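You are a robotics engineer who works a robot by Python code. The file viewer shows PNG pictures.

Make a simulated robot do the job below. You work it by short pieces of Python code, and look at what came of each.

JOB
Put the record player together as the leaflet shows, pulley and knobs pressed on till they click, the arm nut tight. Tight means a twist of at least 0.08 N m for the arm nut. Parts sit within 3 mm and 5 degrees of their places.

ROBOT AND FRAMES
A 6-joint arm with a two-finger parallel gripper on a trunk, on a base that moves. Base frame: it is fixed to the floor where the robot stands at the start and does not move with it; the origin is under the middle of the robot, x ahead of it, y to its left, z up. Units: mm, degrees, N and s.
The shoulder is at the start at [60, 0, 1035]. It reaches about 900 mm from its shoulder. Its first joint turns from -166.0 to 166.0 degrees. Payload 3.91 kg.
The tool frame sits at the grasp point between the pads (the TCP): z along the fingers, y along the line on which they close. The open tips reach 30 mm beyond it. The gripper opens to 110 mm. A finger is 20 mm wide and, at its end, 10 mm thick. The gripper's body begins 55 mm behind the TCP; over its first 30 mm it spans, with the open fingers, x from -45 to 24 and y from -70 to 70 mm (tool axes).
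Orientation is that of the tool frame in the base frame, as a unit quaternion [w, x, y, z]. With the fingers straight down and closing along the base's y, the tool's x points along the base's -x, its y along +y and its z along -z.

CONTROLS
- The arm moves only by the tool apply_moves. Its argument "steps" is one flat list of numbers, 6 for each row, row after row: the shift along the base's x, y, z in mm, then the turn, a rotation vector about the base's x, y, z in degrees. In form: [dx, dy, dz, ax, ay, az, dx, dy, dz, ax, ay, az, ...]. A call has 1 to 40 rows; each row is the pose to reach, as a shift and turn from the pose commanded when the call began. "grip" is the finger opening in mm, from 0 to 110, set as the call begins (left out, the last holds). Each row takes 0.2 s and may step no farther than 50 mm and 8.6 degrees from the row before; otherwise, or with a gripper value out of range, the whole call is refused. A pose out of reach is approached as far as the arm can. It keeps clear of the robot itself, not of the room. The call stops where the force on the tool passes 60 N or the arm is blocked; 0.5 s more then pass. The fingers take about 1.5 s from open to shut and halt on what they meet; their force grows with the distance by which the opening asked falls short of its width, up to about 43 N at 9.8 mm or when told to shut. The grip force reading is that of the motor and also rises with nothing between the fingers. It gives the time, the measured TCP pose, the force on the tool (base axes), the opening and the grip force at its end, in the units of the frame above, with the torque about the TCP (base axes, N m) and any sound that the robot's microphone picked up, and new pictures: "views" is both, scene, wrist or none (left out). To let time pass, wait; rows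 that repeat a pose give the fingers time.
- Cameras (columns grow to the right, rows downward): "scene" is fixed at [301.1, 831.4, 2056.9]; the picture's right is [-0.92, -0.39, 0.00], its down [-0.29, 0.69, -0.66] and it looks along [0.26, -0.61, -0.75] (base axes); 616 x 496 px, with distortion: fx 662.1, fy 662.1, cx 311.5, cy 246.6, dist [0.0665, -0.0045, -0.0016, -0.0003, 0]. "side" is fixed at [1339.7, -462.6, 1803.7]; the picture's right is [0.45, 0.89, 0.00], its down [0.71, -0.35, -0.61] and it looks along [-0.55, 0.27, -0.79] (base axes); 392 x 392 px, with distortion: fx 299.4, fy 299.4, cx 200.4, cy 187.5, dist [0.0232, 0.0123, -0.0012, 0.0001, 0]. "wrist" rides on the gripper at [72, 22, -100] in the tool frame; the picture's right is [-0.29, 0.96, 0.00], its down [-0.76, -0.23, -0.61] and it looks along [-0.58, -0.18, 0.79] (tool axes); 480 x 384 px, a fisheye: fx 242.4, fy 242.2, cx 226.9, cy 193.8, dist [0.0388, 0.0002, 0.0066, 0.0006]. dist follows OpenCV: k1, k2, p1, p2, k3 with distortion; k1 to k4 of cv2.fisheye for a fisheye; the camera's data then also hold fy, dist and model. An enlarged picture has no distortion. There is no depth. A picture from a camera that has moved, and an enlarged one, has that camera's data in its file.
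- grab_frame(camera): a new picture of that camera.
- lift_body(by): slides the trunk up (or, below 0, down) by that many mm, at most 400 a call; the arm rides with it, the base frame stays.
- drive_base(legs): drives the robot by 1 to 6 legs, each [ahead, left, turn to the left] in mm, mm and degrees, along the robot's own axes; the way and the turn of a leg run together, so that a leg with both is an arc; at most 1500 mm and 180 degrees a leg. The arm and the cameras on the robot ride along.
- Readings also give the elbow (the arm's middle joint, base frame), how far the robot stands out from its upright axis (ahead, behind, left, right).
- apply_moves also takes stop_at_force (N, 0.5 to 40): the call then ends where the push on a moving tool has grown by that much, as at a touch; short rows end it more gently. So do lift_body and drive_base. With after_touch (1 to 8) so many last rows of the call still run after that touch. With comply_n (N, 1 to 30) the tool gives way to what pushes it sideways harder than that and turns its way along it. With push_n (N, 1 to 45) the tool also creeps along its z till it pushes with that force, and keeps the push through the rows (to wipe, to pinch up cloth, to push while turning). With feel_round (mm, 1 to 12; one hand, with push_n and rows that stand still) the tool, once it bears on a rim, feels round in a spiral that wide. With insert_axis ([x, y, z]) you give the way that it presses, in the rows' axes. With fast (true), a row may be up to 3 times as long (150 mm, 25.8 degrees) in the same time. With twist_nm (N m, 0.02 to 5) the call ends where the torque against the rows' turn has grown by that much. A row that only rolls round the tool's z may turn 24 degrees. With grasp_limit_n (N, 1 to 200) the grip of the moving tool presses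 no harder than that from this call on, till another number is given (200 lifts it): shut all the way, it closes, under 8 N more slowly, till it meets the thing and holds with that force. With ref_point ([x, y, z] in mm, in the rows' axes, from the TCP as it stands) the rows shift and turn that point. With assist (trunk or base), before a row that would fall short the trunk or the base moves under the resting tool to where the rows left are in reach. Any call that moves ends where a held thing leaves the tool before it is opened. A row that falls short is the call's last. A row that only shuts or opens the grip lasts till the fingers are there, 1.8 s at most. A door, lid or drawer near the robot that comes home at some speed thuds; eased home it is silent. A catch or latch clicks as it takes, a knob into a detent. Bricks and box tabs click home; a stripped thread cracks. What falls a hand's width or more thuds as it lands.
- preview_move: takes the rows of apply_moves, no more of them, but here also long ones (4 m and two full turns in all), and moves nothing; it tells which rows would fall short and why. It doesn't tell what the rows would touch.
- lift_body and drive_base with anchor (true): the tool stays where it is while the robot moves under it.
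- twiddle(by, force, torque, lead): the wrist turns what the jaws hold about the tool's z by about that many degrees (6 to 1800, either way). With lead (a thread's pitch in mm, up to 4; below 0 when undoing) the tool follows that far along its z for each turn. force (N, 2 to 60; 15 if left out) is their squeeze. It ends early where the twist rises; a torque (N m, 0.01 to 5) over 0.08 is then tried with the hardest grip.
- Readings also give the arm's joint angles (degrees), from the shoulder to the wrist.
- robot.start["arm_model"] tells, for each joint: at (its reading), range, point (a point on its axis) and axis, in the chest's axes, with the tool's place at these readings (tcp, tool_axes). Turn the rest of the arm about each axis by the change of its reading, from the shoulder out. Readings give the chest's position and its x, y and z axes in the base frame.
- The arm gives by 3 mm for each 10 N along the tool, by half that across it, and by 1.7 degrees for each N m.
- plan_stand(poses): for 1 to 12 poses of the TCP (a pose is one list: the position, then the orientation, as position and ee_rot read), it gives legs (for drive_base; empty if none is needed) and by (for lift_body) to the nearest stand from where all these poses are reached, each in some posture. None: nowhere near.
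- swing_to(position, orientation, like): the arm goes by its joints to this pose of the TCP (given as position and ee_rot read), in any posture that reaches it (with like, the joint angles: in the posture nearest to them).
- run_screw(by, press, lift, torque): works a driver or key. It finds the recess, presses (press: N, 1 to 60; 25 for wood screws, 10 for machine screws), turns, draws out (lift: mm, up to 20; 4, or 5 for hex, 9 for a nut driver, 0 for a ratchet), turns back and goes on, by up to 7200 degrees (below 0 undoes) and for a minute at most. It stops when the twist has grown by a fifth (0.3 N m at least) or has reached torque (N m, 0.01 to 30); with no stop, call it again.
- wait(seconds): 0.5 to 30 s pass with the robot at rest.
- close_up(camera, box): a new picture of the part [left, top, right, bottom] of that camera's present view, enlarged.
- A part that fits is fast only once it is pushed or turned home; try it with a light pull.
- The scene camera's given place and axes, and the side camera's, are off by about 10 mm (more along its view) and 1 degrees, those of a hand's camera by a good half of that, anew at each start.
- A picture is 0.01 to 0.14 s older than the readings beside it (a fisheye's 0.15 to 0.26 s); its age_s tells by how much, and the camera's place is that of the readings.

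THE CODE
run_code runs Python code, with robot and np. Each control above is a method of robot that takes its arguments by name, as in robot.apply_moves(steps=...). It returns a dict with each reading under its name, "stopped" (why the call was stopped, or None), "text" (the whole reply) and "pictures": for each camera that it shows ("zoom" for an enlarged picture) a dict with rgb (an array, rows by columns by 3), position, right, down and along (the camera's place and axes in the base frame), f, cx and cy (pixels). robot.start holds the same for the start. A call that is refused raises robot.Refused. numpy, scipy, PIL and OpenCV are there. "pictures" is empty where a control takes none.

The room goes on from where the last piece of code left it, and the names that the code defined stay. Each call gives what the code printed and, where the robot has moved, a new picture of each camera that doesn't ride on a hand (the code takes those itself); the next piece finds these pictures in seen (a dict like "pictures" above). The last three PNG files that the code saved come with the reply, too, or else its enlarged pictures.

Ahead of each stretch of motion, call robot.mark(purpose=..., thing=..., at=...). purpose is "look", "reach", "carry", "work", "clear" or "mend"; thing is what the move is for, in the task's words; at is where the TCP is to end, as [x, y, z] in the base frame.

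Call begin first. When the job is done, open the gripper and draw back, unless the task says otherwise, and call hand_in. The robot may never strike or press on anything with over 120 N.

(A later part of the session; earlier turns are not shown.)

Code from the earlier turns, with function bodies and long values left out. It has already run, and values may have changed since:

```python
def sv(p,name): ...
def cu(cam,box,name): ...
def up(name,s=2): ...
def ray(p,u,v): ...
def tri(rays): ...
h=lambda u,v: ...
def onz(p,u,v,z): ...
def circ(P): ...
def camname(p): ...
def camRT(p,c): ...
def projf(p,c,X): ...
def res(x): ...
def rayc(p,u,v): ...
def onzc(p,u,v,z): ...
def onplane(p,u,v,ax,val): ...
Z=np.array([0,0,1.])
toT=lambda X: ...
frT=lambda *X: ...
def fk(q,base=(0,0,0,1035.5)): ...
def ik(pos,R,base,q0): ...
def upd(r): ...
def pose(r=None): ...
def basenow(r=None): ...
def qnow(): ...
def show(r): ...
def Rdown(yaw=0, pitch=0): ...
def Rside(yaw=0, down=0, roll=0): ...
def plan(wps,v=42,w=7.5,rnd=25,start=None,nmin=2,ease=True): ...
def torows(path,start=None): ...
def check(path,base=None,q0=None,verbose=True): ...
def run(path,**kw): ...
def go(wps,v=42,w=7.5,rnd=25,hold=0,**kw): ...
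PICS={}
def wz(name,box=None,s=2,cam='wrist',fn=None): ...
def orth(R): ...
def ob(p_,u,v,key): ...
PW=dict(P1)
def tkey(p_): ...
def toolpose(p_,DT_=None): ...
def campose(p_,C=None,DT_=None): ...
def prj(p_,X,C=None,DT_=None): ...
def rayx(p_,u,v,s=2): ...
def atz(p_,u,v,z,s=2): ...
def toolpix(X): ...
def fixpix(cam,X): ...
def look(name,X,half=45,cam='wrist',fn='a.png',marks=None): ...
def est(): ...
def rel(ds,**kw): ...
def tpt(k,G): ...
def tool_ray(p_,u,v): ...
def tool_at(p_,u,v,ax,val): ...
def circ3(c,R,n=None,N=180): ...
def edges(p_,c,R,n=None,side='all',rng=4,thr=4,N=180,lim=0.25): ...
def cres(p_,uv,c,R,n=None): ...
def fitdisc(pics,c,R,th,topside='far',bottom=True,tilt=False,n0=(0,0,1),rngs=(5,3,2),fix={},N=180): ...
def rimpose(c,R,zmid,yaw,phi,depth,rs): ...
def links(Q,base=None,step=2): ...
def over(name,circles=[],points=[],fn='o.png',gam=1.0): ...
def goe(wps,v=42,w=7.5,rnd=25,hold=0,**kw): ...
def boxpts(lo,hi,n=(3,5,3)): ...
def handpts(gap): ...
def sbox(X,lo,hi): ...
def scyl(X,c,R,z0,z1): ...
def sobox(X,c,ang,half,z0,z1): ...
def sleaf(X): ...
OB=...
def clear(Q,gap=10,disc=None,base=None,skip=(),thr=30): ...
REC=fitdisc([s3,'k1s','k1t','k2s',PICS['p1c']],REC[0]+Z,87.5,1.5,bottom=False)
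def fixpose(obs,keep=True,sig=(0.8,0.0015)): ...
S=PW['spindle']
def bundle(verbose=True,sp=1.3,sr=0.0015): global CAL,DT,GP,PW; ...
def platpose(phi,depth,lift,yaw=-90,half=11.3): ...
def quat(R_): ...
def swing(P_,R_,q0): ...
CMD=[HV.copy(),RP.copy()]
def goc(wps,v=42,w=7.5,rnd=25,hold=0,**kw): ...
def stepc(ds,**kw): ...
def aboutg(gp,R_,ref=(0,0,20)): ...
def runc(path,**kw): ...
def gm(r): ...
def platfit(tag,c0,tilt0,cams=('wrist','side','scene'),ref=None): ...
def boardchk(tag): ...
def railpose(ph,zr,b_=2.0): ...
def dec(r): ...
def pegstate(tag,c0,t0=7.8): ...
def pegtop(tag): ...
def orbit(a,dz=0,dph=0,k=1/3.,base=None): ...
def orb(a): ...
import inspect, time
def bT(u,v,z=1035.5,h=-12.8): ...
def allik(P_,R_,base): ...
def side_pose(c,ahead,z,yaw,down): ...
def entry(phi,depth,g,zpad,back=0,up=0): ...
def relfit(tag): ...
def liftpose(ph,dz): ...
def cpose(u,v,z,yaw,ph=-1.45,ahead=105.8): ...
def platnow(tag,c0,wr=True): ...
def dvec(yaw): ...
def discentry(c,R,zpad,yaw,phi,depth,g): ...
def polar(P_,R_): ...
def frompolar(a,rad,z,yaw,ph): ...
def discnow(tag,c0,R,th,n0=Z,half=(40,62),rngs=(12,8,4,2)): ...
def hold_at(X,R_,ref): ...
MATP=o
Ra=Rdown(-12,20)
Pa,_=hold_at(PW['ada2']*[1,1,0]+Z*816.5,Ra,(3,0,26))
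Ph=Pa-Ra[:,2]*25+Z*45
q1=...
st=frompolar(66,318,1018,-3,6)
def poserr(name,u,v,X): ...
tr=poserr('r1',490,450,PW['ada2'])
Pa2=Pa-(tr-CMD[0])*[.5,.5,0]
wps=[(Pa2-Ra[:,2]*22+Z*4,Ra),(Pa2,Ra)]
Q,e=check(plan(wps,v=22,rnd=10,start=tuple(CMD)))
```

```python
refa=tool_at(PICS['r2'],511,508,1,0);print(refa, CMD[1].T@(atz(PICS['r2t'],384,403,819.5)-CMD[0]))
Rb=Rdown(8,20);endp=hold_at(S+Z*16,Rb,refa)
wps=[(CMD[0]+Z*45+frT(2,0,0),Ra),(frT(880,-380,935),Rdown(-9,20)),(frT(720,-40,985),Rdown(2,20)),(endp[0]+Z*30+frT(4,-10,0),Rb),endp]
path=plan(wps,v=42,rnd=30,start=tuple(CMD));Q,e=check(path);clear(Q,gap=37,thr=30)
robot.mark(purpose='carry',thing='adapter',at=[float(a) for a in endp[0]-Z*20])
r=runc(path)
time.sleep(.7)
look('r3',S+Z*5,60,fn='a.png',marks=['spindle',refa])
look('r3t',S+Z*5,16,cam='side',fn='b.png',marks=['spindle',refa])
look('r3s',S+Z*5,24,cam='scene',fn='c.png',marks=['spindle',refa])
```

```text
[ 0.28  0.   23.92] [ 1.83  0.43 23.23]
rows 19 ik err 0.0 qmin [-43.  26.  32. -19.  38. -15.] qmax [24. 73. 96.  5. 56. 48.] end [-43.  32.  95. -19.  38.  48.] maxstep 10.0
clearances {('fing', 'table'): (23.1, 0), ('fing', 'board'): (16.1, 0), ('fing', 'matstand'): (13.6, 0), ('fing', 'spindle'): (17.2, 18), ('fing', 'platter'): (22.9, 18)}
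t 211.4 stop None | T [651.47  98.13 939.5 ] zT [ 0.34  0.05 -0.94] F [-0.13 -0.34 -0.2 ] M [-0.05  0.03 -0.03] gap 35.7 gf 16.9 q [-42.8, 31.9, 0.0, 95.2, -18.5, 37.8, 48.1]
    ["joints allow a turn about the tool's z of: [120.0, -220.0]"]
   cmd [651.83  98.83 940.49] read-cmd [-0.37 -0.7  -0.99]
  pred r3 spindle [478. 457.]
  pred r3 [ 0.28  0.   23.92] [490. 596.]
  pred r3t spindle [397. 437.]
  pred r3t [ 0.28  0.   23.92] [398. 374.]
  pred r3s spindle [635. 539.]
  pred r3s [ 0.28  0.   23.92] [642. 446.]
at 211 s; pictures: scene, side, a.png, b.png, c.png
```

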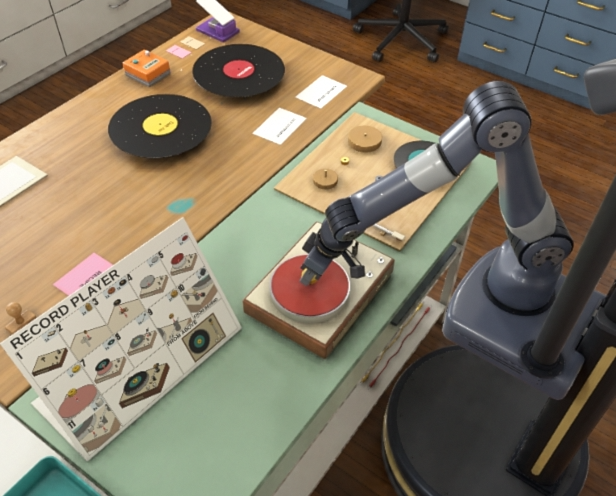

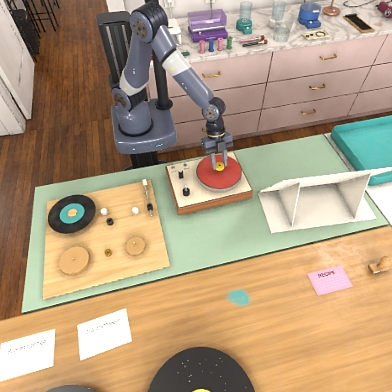

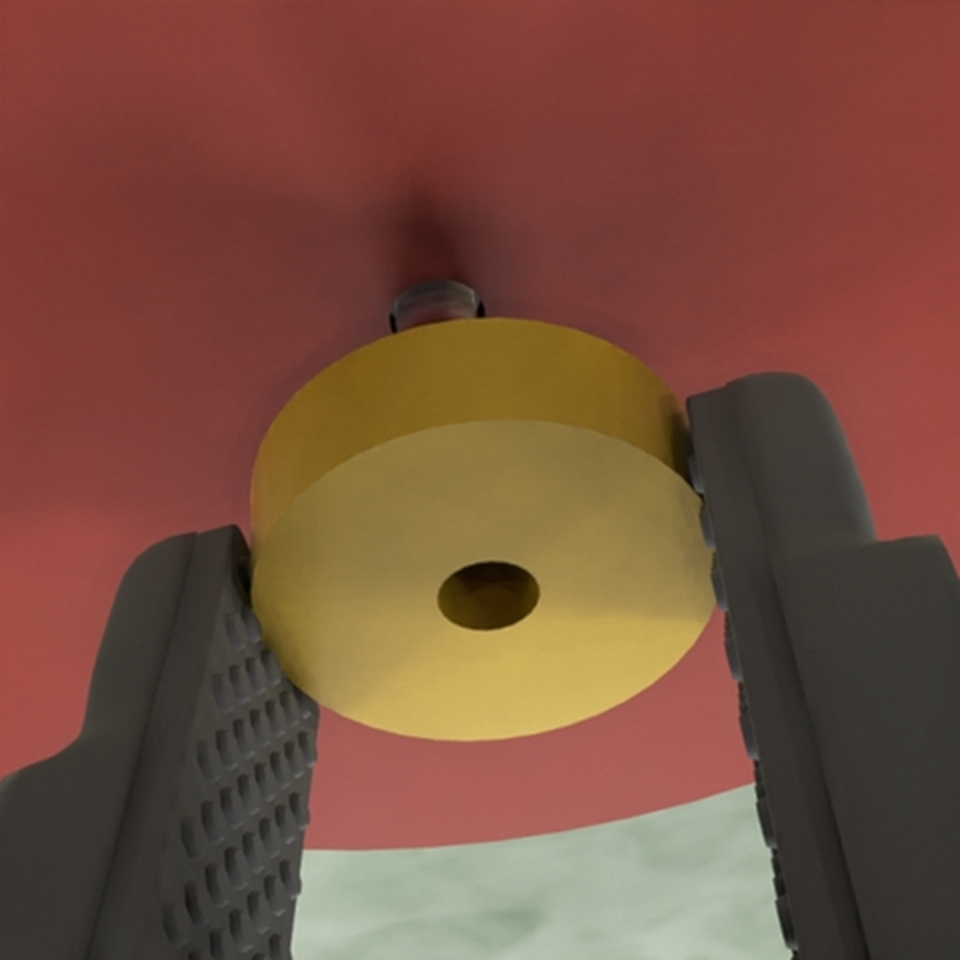

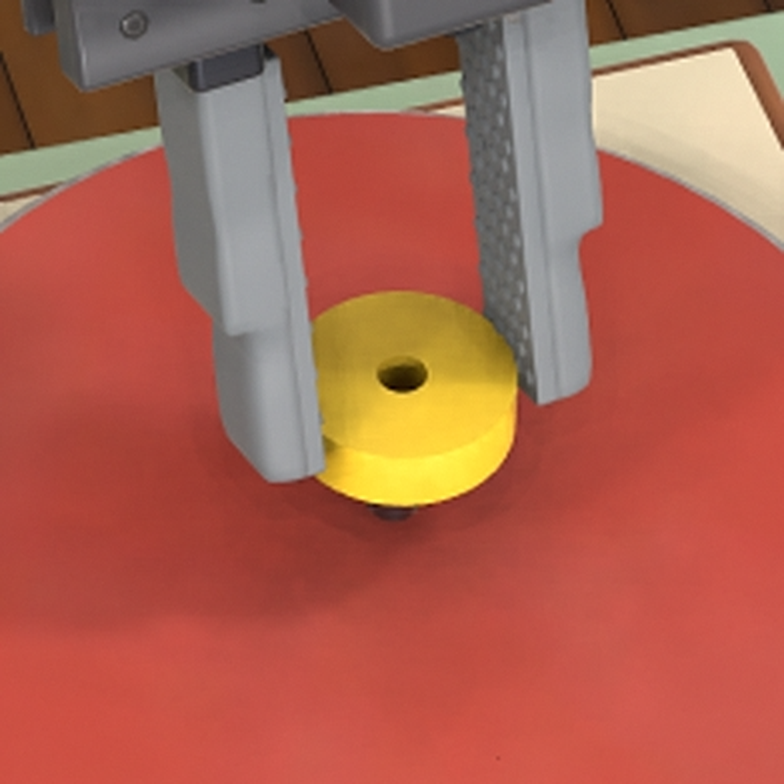

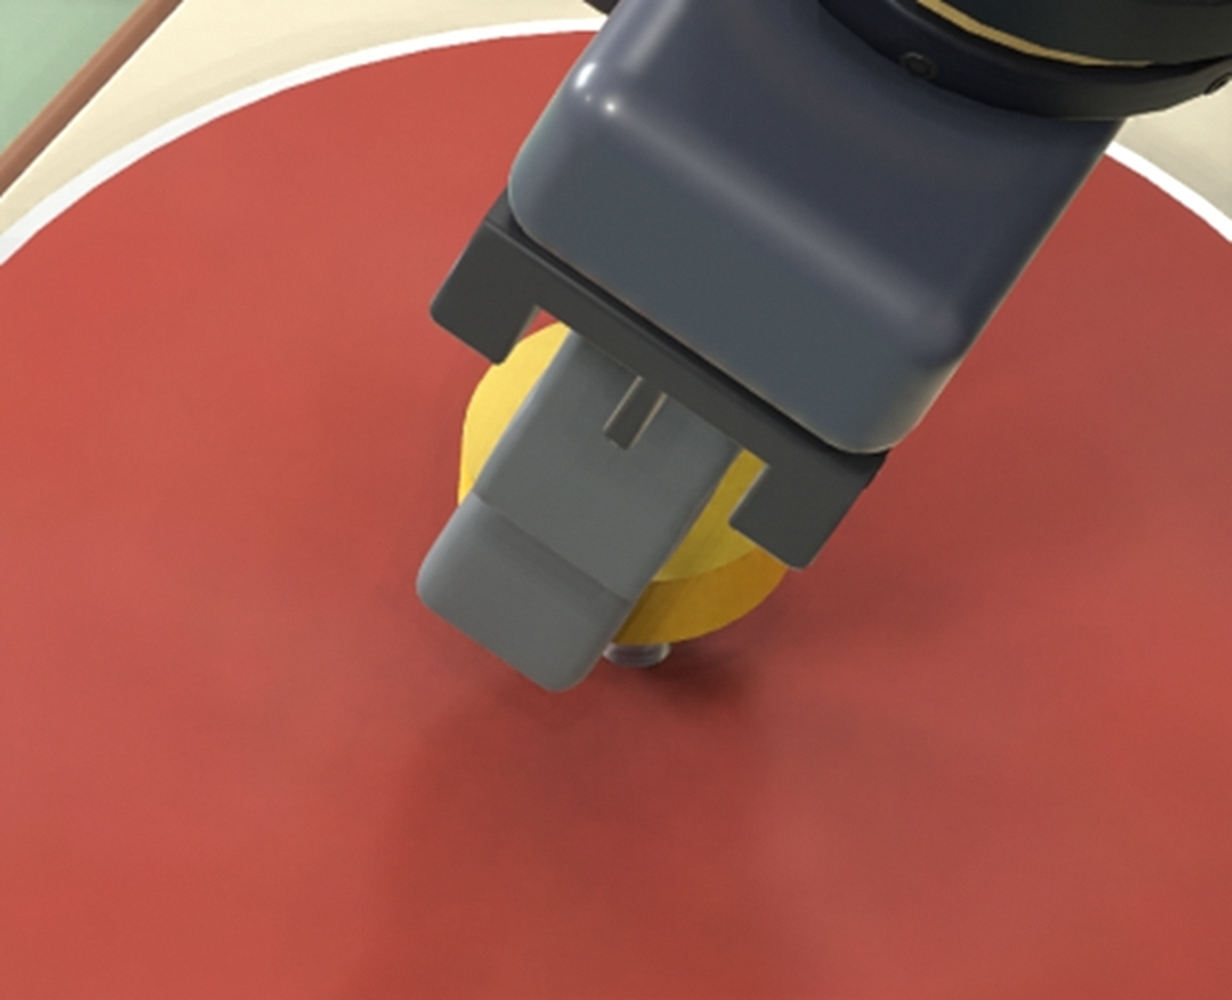

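```python
o=fitdisc(['r3t','r3s'],S+Z*15.5,18.6,11.5,topside='all',bottom=True,rngs=(6,3,2),fix={3:.05,4:.3},N=180)
print('vs spindle',toT(o[0]-S))
for n,fn in (('r3t','b.png'),('r3s','c.png')): over(n,[(o[0],o[1],o[3]),(o[0]-Z*o[2],o[1],o[3])],[o[0]],fn=fn)
o_,d_=rayx(PICS['r3'],437.5,313.5);X=MATP[0];e_=(X-o_)-d_*((X-o_)@d_);print('wrist err',toT(e_))
a,b=rayx(PICS['r3'],488,596);X2,ee=tri([(a+e_,b),rayx(PICS['r3t'],402,374)]);print('tri',toT(X2-S),ee,'in tool',pose()[1].T@(X2-pose()[0]-e_))
```

```text
disc c [659.79  99.82 917.37] R 18.14 th 11.55 n [-0.0, -0.0, 1.0] npts [157, 28, 66, 38] med 0.10
vs spindle [ 0.11 -0.12 15.45]
wrist err [1.16 2.12 0.9 ]
tri [ 0.53  0.41 15.81] [np.float64(0.8109729857111821), np.float64(0.8109729857112284)] in tool [ 0.67 -0.93 23.88]
at 211 s; pictures: b.png, c.png
```

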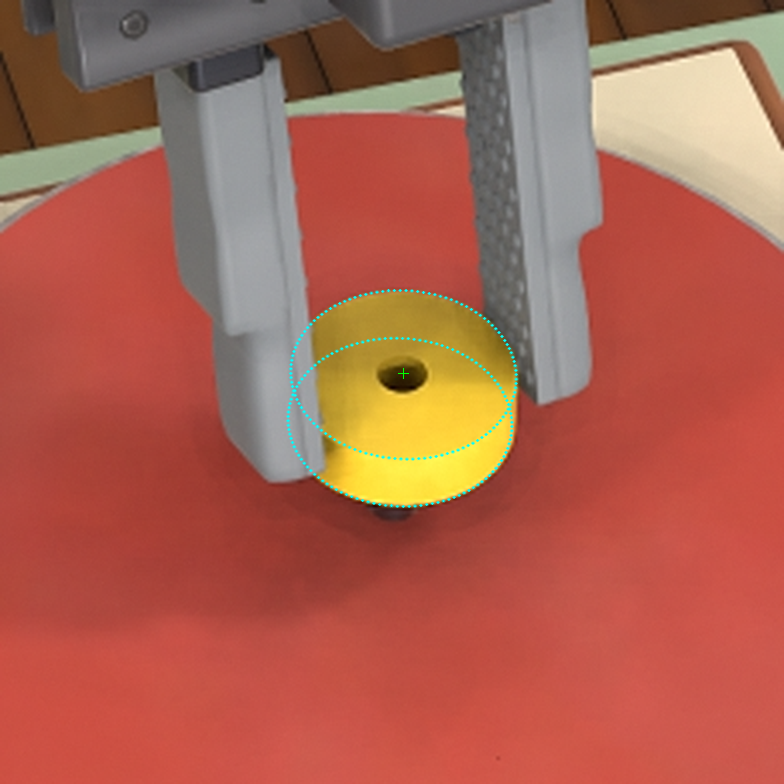

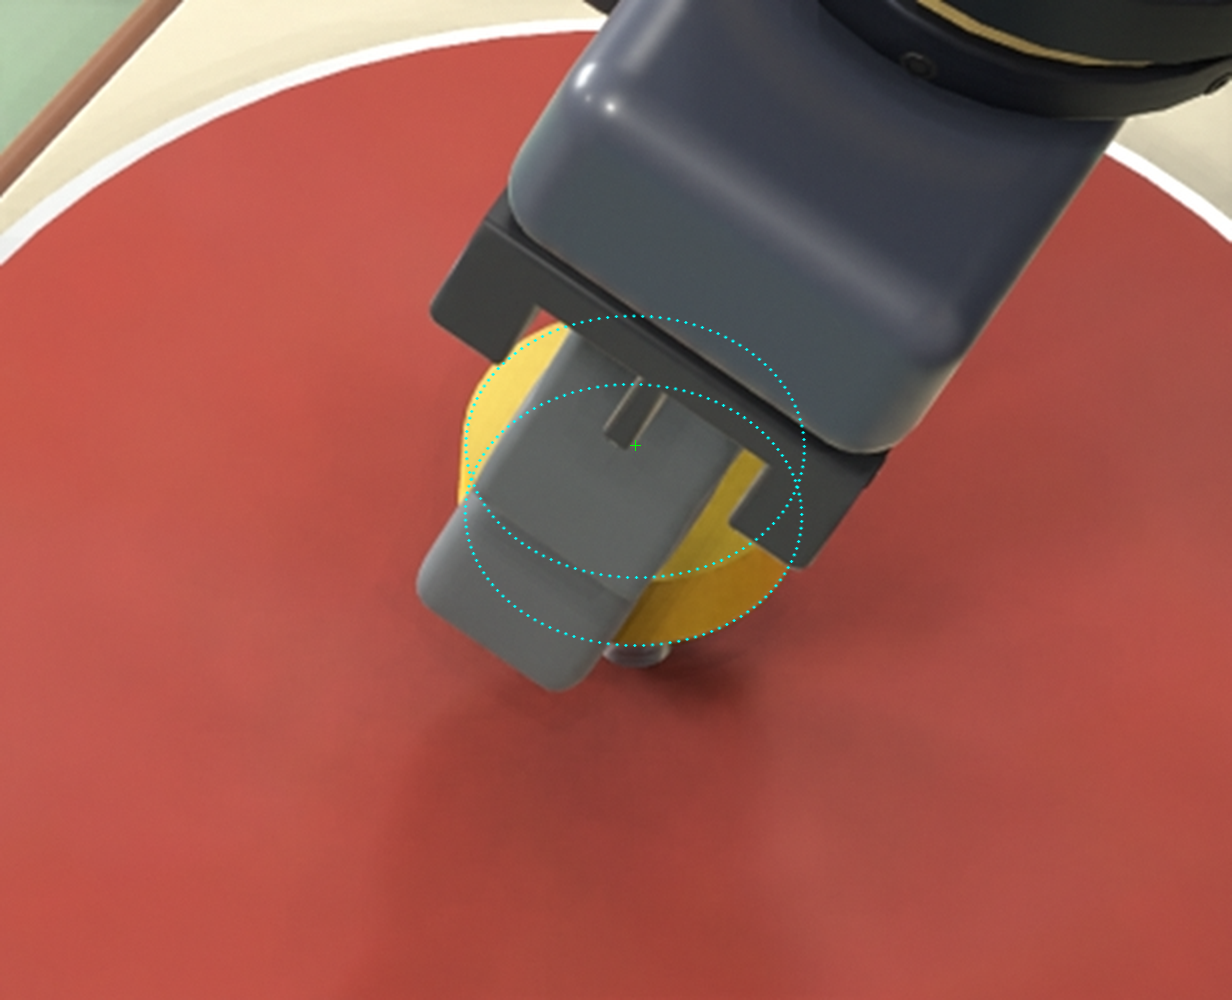

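```python
r=stepc([(-0.15,-0.1,z_) for z_ in (-1.5,-3.5,-6,-9,-12.5,-16,-18.5,-20.3)],stop_at_force=3.5)
time.sleep(.6)
look('r4t',S,16,cam='side',fn='b.png',marks=['spindle'])
look('r4',S,60,fn='a.png',marks=['spindle'])
print(toT(atz(PICS['r4t'],400,400,897)))
```

```text
t 212.9 stop stopped in row 5: the force on the tool changed by as much as was asked; the commanded pose now lies on the row's line, as far along as the tool got | T [651.85  98.73 935.4 ] zT [ 0.34  0.04 -0.94] F [0.39 0.09 0.1 ] M [0.01 0.03 0.02] gap 35.7 gf 17.0 q [-42.8, 32.4, 0.0, 95.7, -18.8, 36.9, 48.6]
    ["joints allow a turn about the tool's z of: [120.0, -220.0]", "stopped in row 5: the force on the tool changed by as much as was asked; the commanded pose now lies on the row's line, as far along as the tool got"]
   cmd [651.85  98.73 935.4 ] read-cmd [0. 0. 0.]
  pred r4t spindle [397. 412.]
  pred r4 spindle [485. 500.]
[653.2  102.28 897.  ]
at 213 s; pictures: scene, side, b.png, a.png
```

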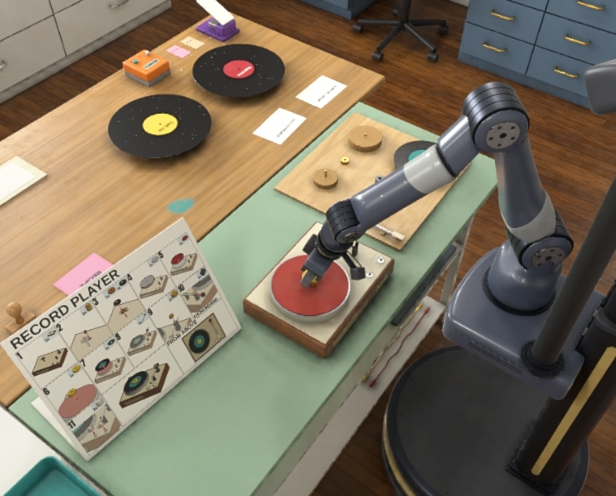

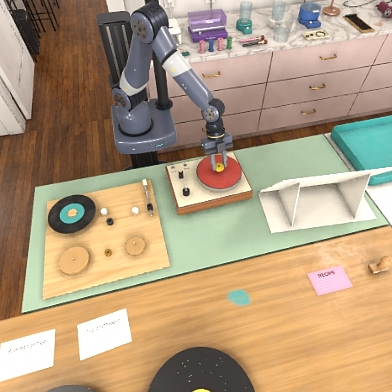

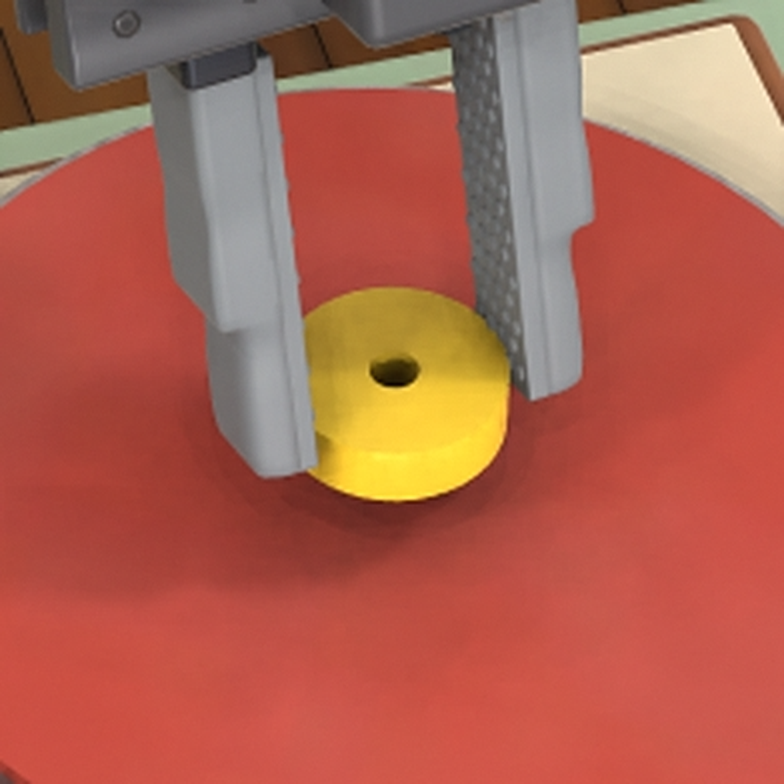

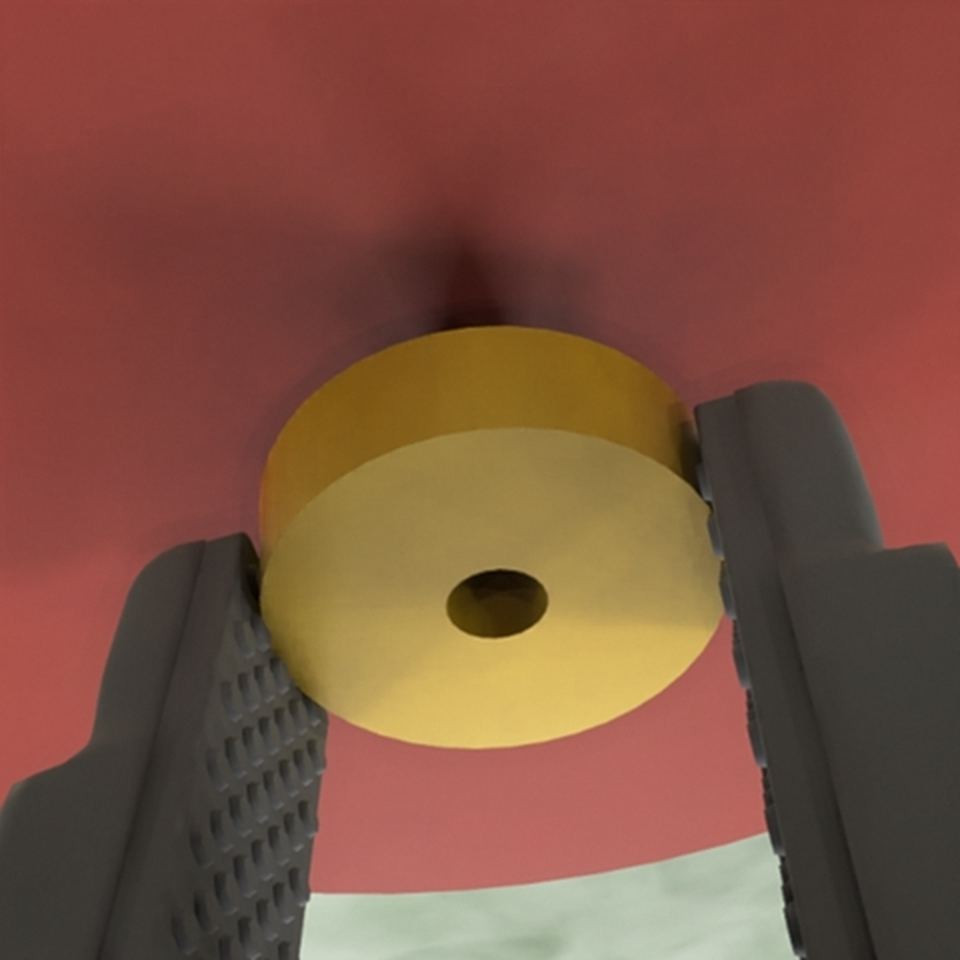

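```python
look('r4s',S+Z*5,24,cam='scene',fn='c.png')
o=fitdisc(['r4t','r4s'],S+Z*10.5,18.5,11.5,topside='all',bottom=True,rngs=(6,3,2),fix={3:.01,4:.1},N=180)
print('vs spindle',toT(o[0]-S))
for n,fn in (('r4t','b.png'),('r4s','c.png')): over(n,[(o[0],o[1],o[3]),(o[0]-Z*o[2],o[1],o[3])],[o[0]],fn=fn)
for z_ in (911.5,912.5,913.5): print(toT(atz(PICS['r4t'],394.5,371,z_)-S))
# earlier views of the spindle
print('spindle from q7 views:');
for n in ('q7t','oht'): print(n,(prj(PICS[n],S)[0]*2+.5))
```

```text
disc c [659.03  99.06 911.32] R 18.50 th 10.53 n [-0.0, 0.0, 1.0] npts [110, 51, 65, 38] med 0.07
vs spindle [-0.64 -0.87  9.4 ]
[-0.59 -1.04  9.59]
[ 0.25 -1.34 10.59]
[ 1.09 -1.64 11.59]
spindle from q7 views:
q7t [395.35 370.13]
oht [395.35 370.13]
at 213 s; pictures: b.png, c.png
```

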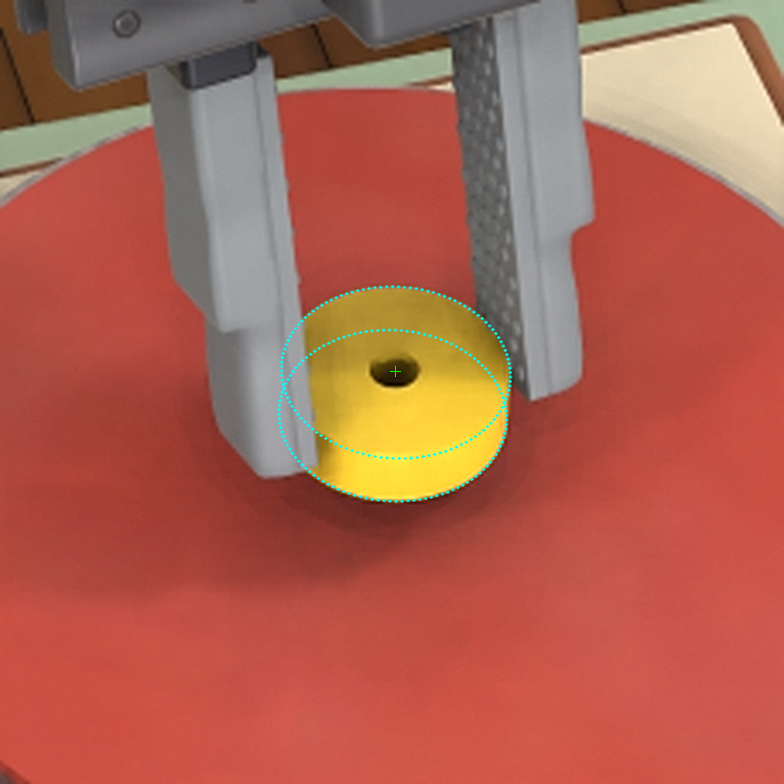

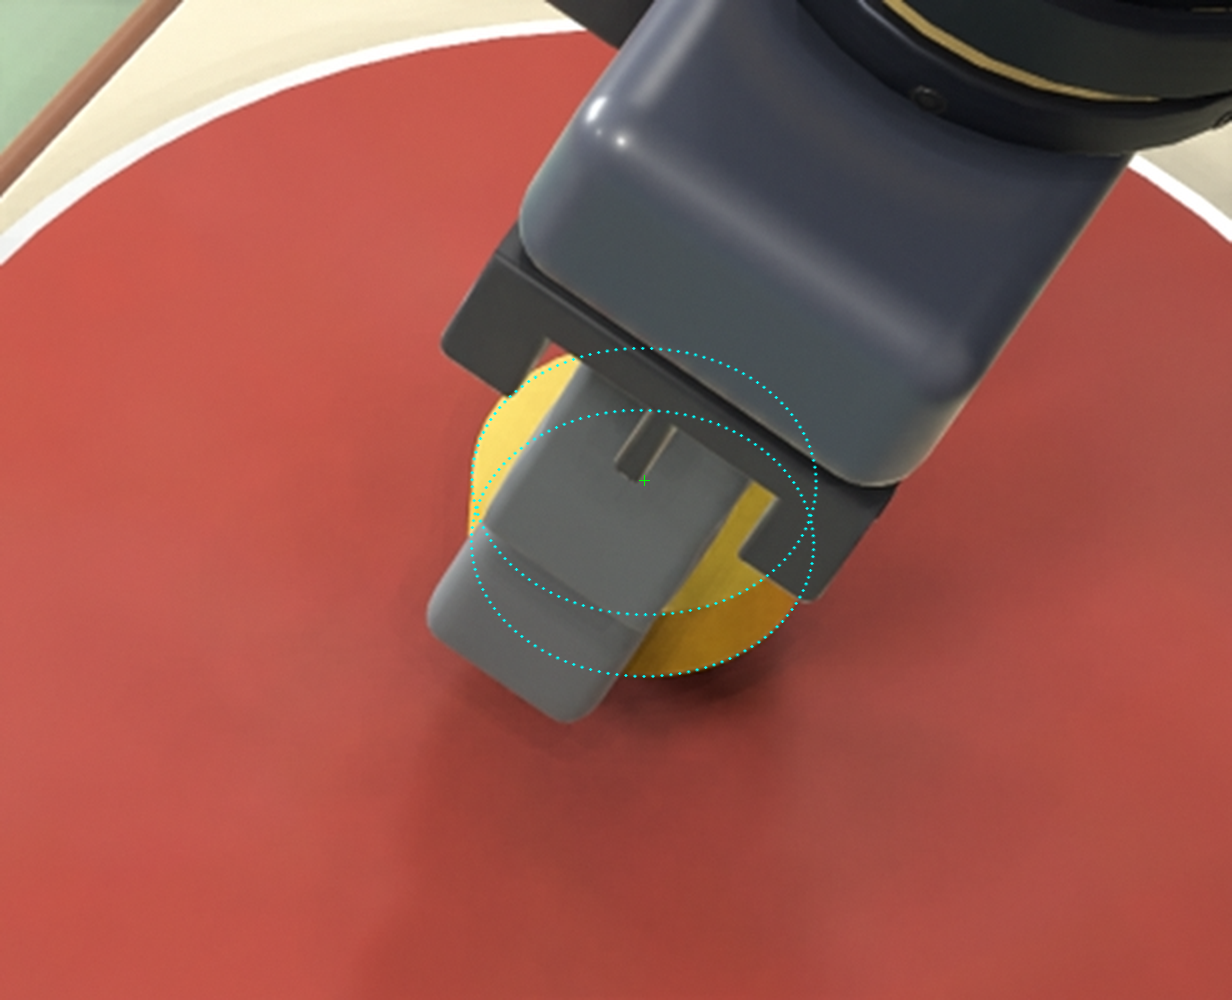

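```python
r=stepc([(0.6,0.7,z_) for z_ in (0,-1,-3,-5.5,-8.5,-11.5,-13.5,-15)],stop_at_force=5)
time.sleep(.6)
look('r5t',S,16,cam='side',fn='b.png',marks=['spindle']);look('r5s',S+Z*5,24,cam='scene',fn='c.png')
o=fitdisc(['r5t','r5s'],S+Z*(9.4-935.4+CMD[0][2]),18.5,11,topside='all',bottom=True,rngs=(6,3,2),fix={3:.01,4:.1},N=180)
print('vs spindle',toT(o[0]-S))
look('r5',S,60,fn='a.png',marks=['spindle'])
```

```text
t 214.9 stop None | T [653.57  99.31 920.6 ] zT [ 0.34  0.05 -0.94] F [ 0.51  0.01 -1.  ] M [0.04 0.02 0.02] gap 35.7 gf 17.1 q [-42.8, 34.0, 0.0, 96.2, -19.7, 34.8, 49.1]
    ["joints allow a turn about the tool's z of: [120.0, -220.0]"]
   cmd [652.45  99.43 920.4 ] read-cmd [ 1.12 -0.12  0.2 ]
  pred r5t spindle [397. 412.]
disc c [659.35  99.59 897.48] R 18.28 th 11.04 n [-0.0, 0.0, 1.0] npts [142, 44, 67, 34] med 0.10
vs spindle [-0.33 -0.35 -4.43]
  pred r5 spindle [483. 496.]
at 215 s; pictures: scene, side, b.png, c.png, a.png
```

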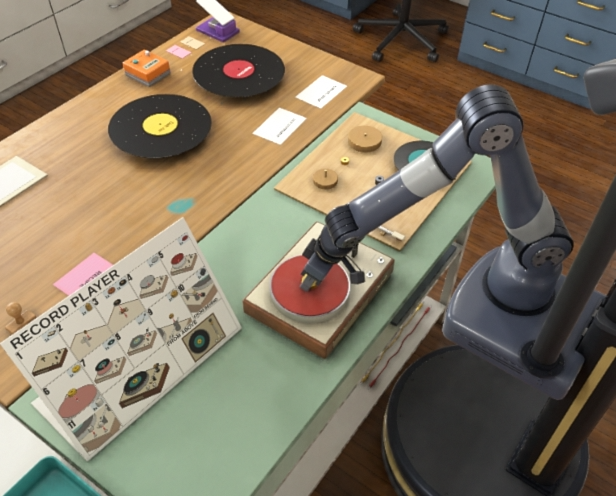

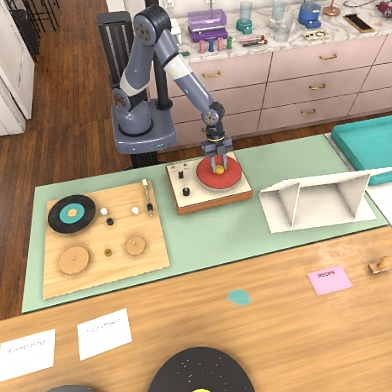

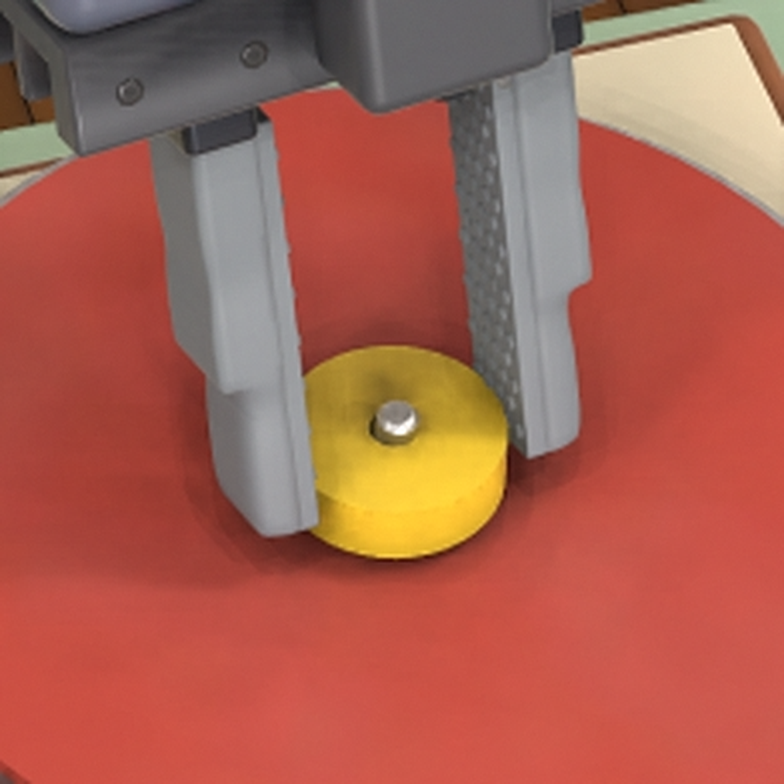

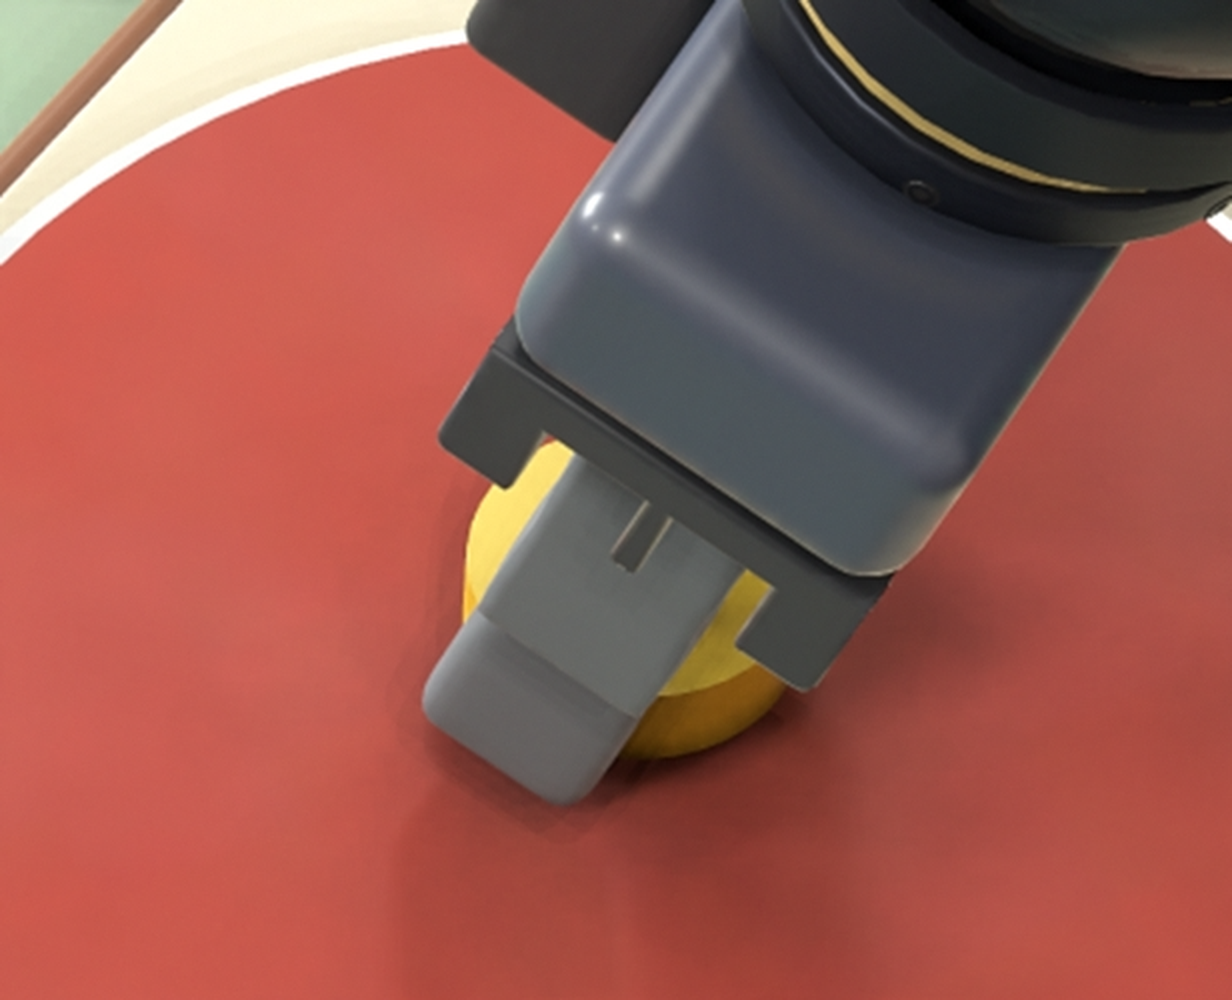

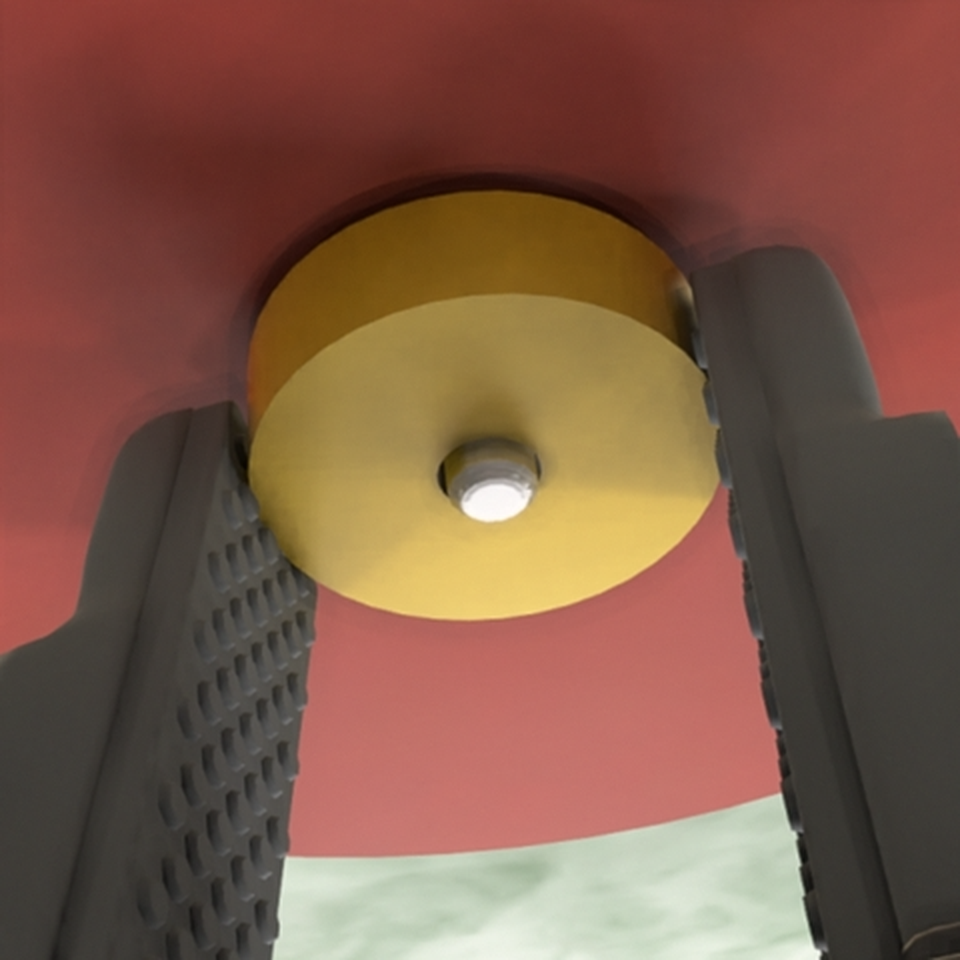

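```python
robot.mark(purpose='clear',thing='adapter',at=[float(a) for a in CMD[0]+Z*70])
look('s1t',REC[0],42,cam='side',fn='b.png');look('s1s',REC[0],62,cam='scene',fn='c.png')
REC=fitdisc(['s1t','s1s'],REC[0],87.4,1.5,topside='far',bottom=True,tilt=False,N=360,rngs=(6,4,2))
over('s1t',[(REC[0],REC[1],Z),(REC[0],19,Z)],[REC[0]],fn='b.png');over('s1s',[(REC[0],REC[1],Z),(REC[0],19,Z)],[REC[0]],fn='c.png')
OB['record']=lambda X:scyl(X,tuple(toT(REC[0])[:2]),87.5,807,836)
OB['spindle']=lambda X:scyl(X,(659.7,99.8),19,857,902)
Pr,Rr=discentry(REC[0],87.4,827,25,8,15,46.6);print(toT(Pr))
for st in ((CMD[0]+Z*70,CMD[1]),(CMD[0]+frT(10,-40,90),CMD[1])):
  for hb,hu in ((35,25),(35,55)):
    Ph=Pr-Rr[:,2]*hb+Z*hu
    q0,_=ik(*st,basenow(),qnow());q1,e=ik(Ph,Rr,basenow(),np.array([75,66,85,-102,-90,117.]))
    Q=np.array([q0+(q1-q0)*t for t in np.linspace(0,1,41)]);print(hb,hu,q1.round(),e);clear(Q,gap=47,thr=35)
links(Q,None,5)
```

```text
disc c [ 684.72 -489.15  832.87] R 87.31 th 1.64 n [0.0, -0.0, 1.0] npts [187, 107, 139, 28] med 0.08
[ 594.99 -530.99  852.16]
35 25 [  77.   64.   87. -104.  -89.  118.] 4.903111534695018e-13
clearances {('fing', 'matstand'): (33.8, 28), ('fing', 'record'): (6.3, 37), ('rail', 'record'): (11.6, 35), ('body', 'record'): (23.1, 34), ('rail', 'board'): (34.3, 36), ('fing', 'board'): (34.3, 37), ('rail', 'table'): (34.2, 40)}
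35 55 [  77.   60.   89. -104.  -89.  121.] 2.363608549658653e-13
clearances {}
35 25 [  77.   64.   87. -104.  -89.  118.] 4.903111534695018e-13
clearances {('fing', 'record'): (7.8, 38), ('rail', 'record'): (17.4, 34), ('body', 'record'): (30.3, 34), ('rail', 'table'): (34.2, 40)}
35 55 [  77.   60.   89. -104.  -89.  121.] 2.363608549658653e-13
clearances {}
[-38.  23.  94. -14.  47.  38.] tcp [ 662.   59. 1010.] wrist [ 593.   51. 1203.] elbow [ 367. -124. 1382.] cam [ 559.   68. 1080.]
[-24.  27.  94. -25.  30.  48.] tcp [ 772.  -27. 1003.] wrist [ 657.  -29. 1174.] elbow [ 407. -137. 1371.] cam [ 658.    2. 1048.]
[ -9.  32.  93. -36.  13.  59.] tcp [ 845. -130.  999.] wrist [ 699. -126. 1143.] elbow [ 443. -167. 1359.] cam [ 730.  -87. 1024.]
[  5.  37.  92. -48.  -4.  69.] tcp [ 879. -237.  991.] wrist [ 712. -233. 1111.] elbow [ 470. -211. 1344.] cam [ 765. -186. 1003.]
[ 19.  41.  91. -59. -21.  79.] tcp [ 874. -338.  977.] wrist [ 696. -342. 1078.] elbow [ 483. -266. 1328.] cam [ 762. -283.  984.]
[ 34.  46.  91. -70. -38.  90.] tcp [ 835. -424.  957.] wrist [ 651. -444. 1044.] elbow [ 477. -328. 1309.] cam [ 722. -370.  966.]
[ 48.  51.  90. -82. -55. 100.] tcp [ 765. -489.  935.] wrist [ 579. -531. 1010.] elbow [ 452. -389. 1288.] cam [ 651. -440.  953.]
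[ 62.  55.  89. -93. -72. 110.] tcp [ 672. -530.  919.] wrist [ 486. -595.  975.] elbow [ 407. -444. 1266.] cam [ 557. -490.  947.]
[  77.   60.   89. -104.  -89.  121.] tcp [ 564. -546.  912.] wrist [ 380. -631.  940.] elbow [ 346. -485. 1243.] cam [ 446. -521.  948.]
[  77.   60.   89. -104.  -89.  121.] tcp [ 564. -546.  912.] wrist [ 380. -631.  940.] elbow [ 346. -485. 1243.] cam [ 446. -521.  948.]
at 215 s; pictures: b.png, c.png
```

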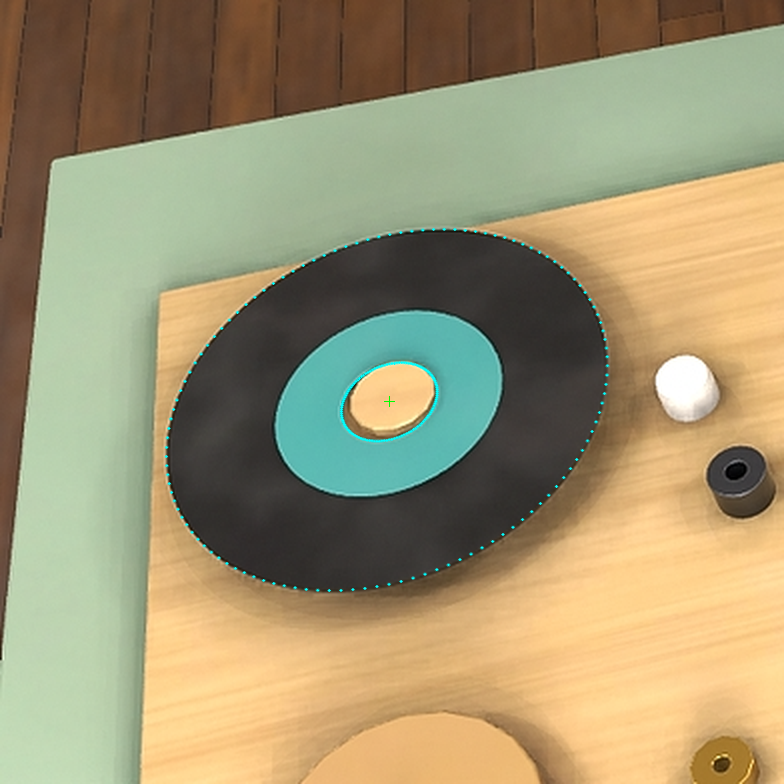

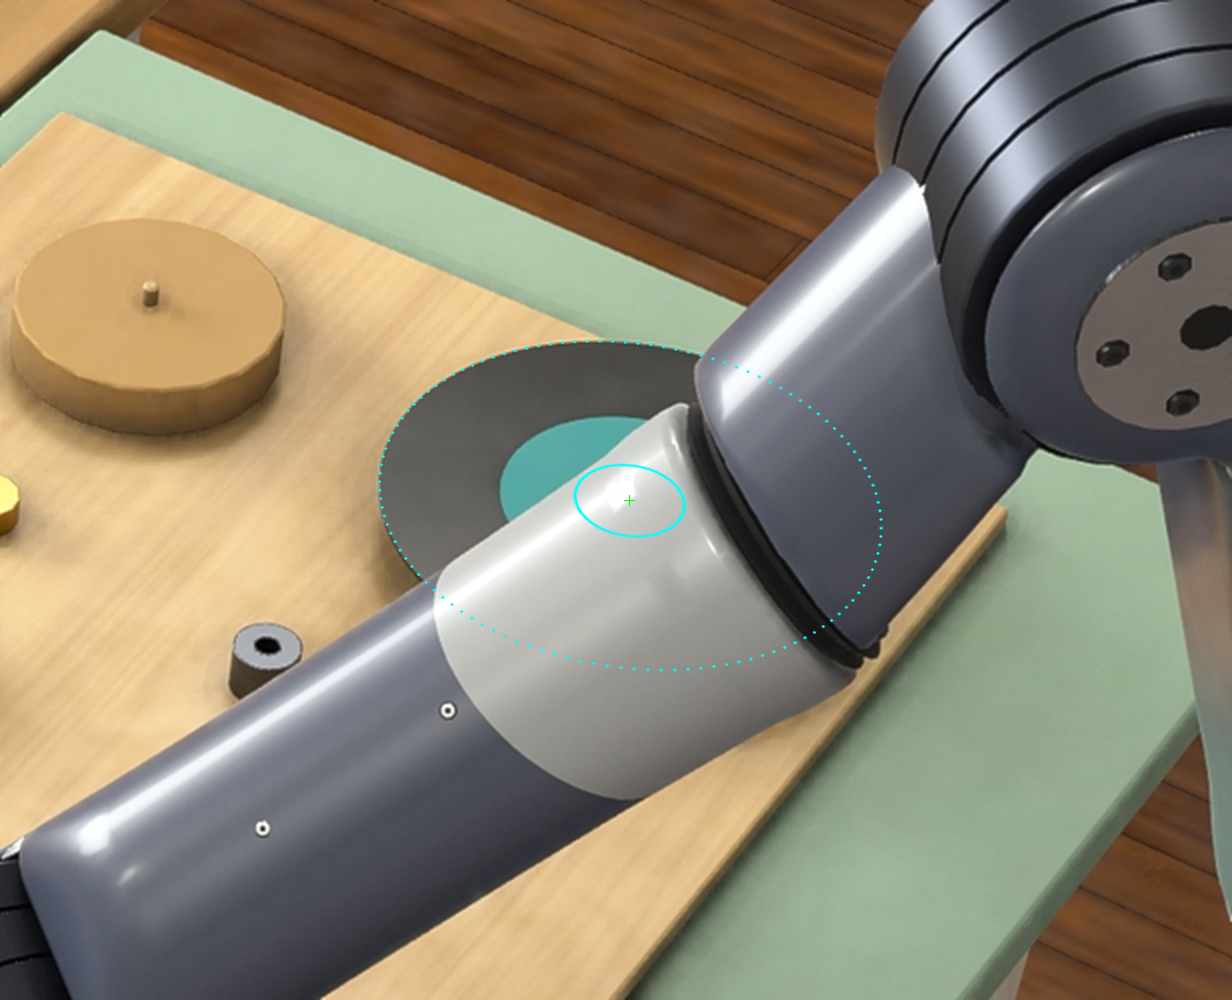

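```python
r=stepc([(0,0,0),(0,0,1),(0,-1,10),(0,-4,30),(2,-10,55),(4,-16,70)],grip=46.6)
Ph=Pr-Rr[:,2]*35+Z*52
q0=qnow();q1,e=ik(Ph,Rr,basenow(),np.array([75,66,85,-102,-90,117.]))
clear(np.array([q0+(q1-q0)*t for t in np.linspace(0,1,41)]),gap=47,thr=35)
robot.mark(purpose='reach',thing='record',at=[float(a) for a in Pr])
r=swing(Ph,Rr,q1);CMD[0],CMD[1]=Ph,Rr
r=goc([(Pr-Rr[:,2]*32+Z*12,Rr),(Pr-Rr[:,2]*25+Z*0.5,Rr)],v=18,rnd=6)
time.sleep(.6)
look('s2',REC[0]-dvec(25)*70,80,fn='a.png')
over('s2',[(REC[0],87.4,Z),(REC[0]-Z*1.6,87.4,Z),(REC[0],19,Z)],fn='a.png')
look('s2t',S,16,cam='side',fn='b.png',marks=['spindle']);look('s2s',S,24,cam='scene',fn='c.png')
ADP=fitdisc(['s2t','s2s'],S-Z*4.6,18.5,11,topside='all',bottom=True,rngs=(6,3,2),fix={},N=180);print(toT(ADP[0]-S))
```

```text
t 216.8 stop None | T [657.26  83.33 990.8 ] zT [ 0.34  0.05 -0.94] F [ 0.34 -0.13 -0.8 ] M [ 0.02 -0.03 -0.03] gap 46.4 gf 0.1 q [-40.8, 25.7, 0.0, 93.7, -15.0, 44.6, 41.6]
    ["joints allow a turn about the tool's z of: [130.0, -210.0]"]
   cmd [656.45  83.43 990.4 ] read-cmd [ 0.81 -0.1   0.4 ]
clearances {('fing', 'record'): (33.7, 38)}
t 222.2 stop None | T [ 563.95 -545.49  909.1 ] zT [ 0.9   0.42 -0.14] F [-0.63  0.07  0.  ] M [-0.02  0.03  0.04] gap 46.4 gf 0.0 q [76.5, 60.4, 0.0, 88.5, -104.3, -89.3, 120.2]
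t 223.4 stop None | T [ 572.56 -543.2   856.3 ] zT [ 0.9   0.42 -0.14] F [ 0.44 -0.62 -0.1 ] M [0.01 0.   0.01] gap 46.4 gf 0.1 q [75.4, 68.0, 0.0, 85.7, -103.2, -87.7, 115.7]
    ["joints allow a turn about the tool's z of: [50.0, -280.0]"]
   cmd [ 572.55 -541.46  856.14] read-cmd [ 0.   -1.74  0.16]
  pred s2t spindle [397. 412.]
disc c [659.62  99.61 896.23] R 18.59 th 10.89 n [0.0, -0.0, 1.0] npts [178, 178, 75, 70] med 0.04
[-0.05 -0.32 -5.68]
at 223 s; pictures: scene, side, a.png, b.png, c.png
```

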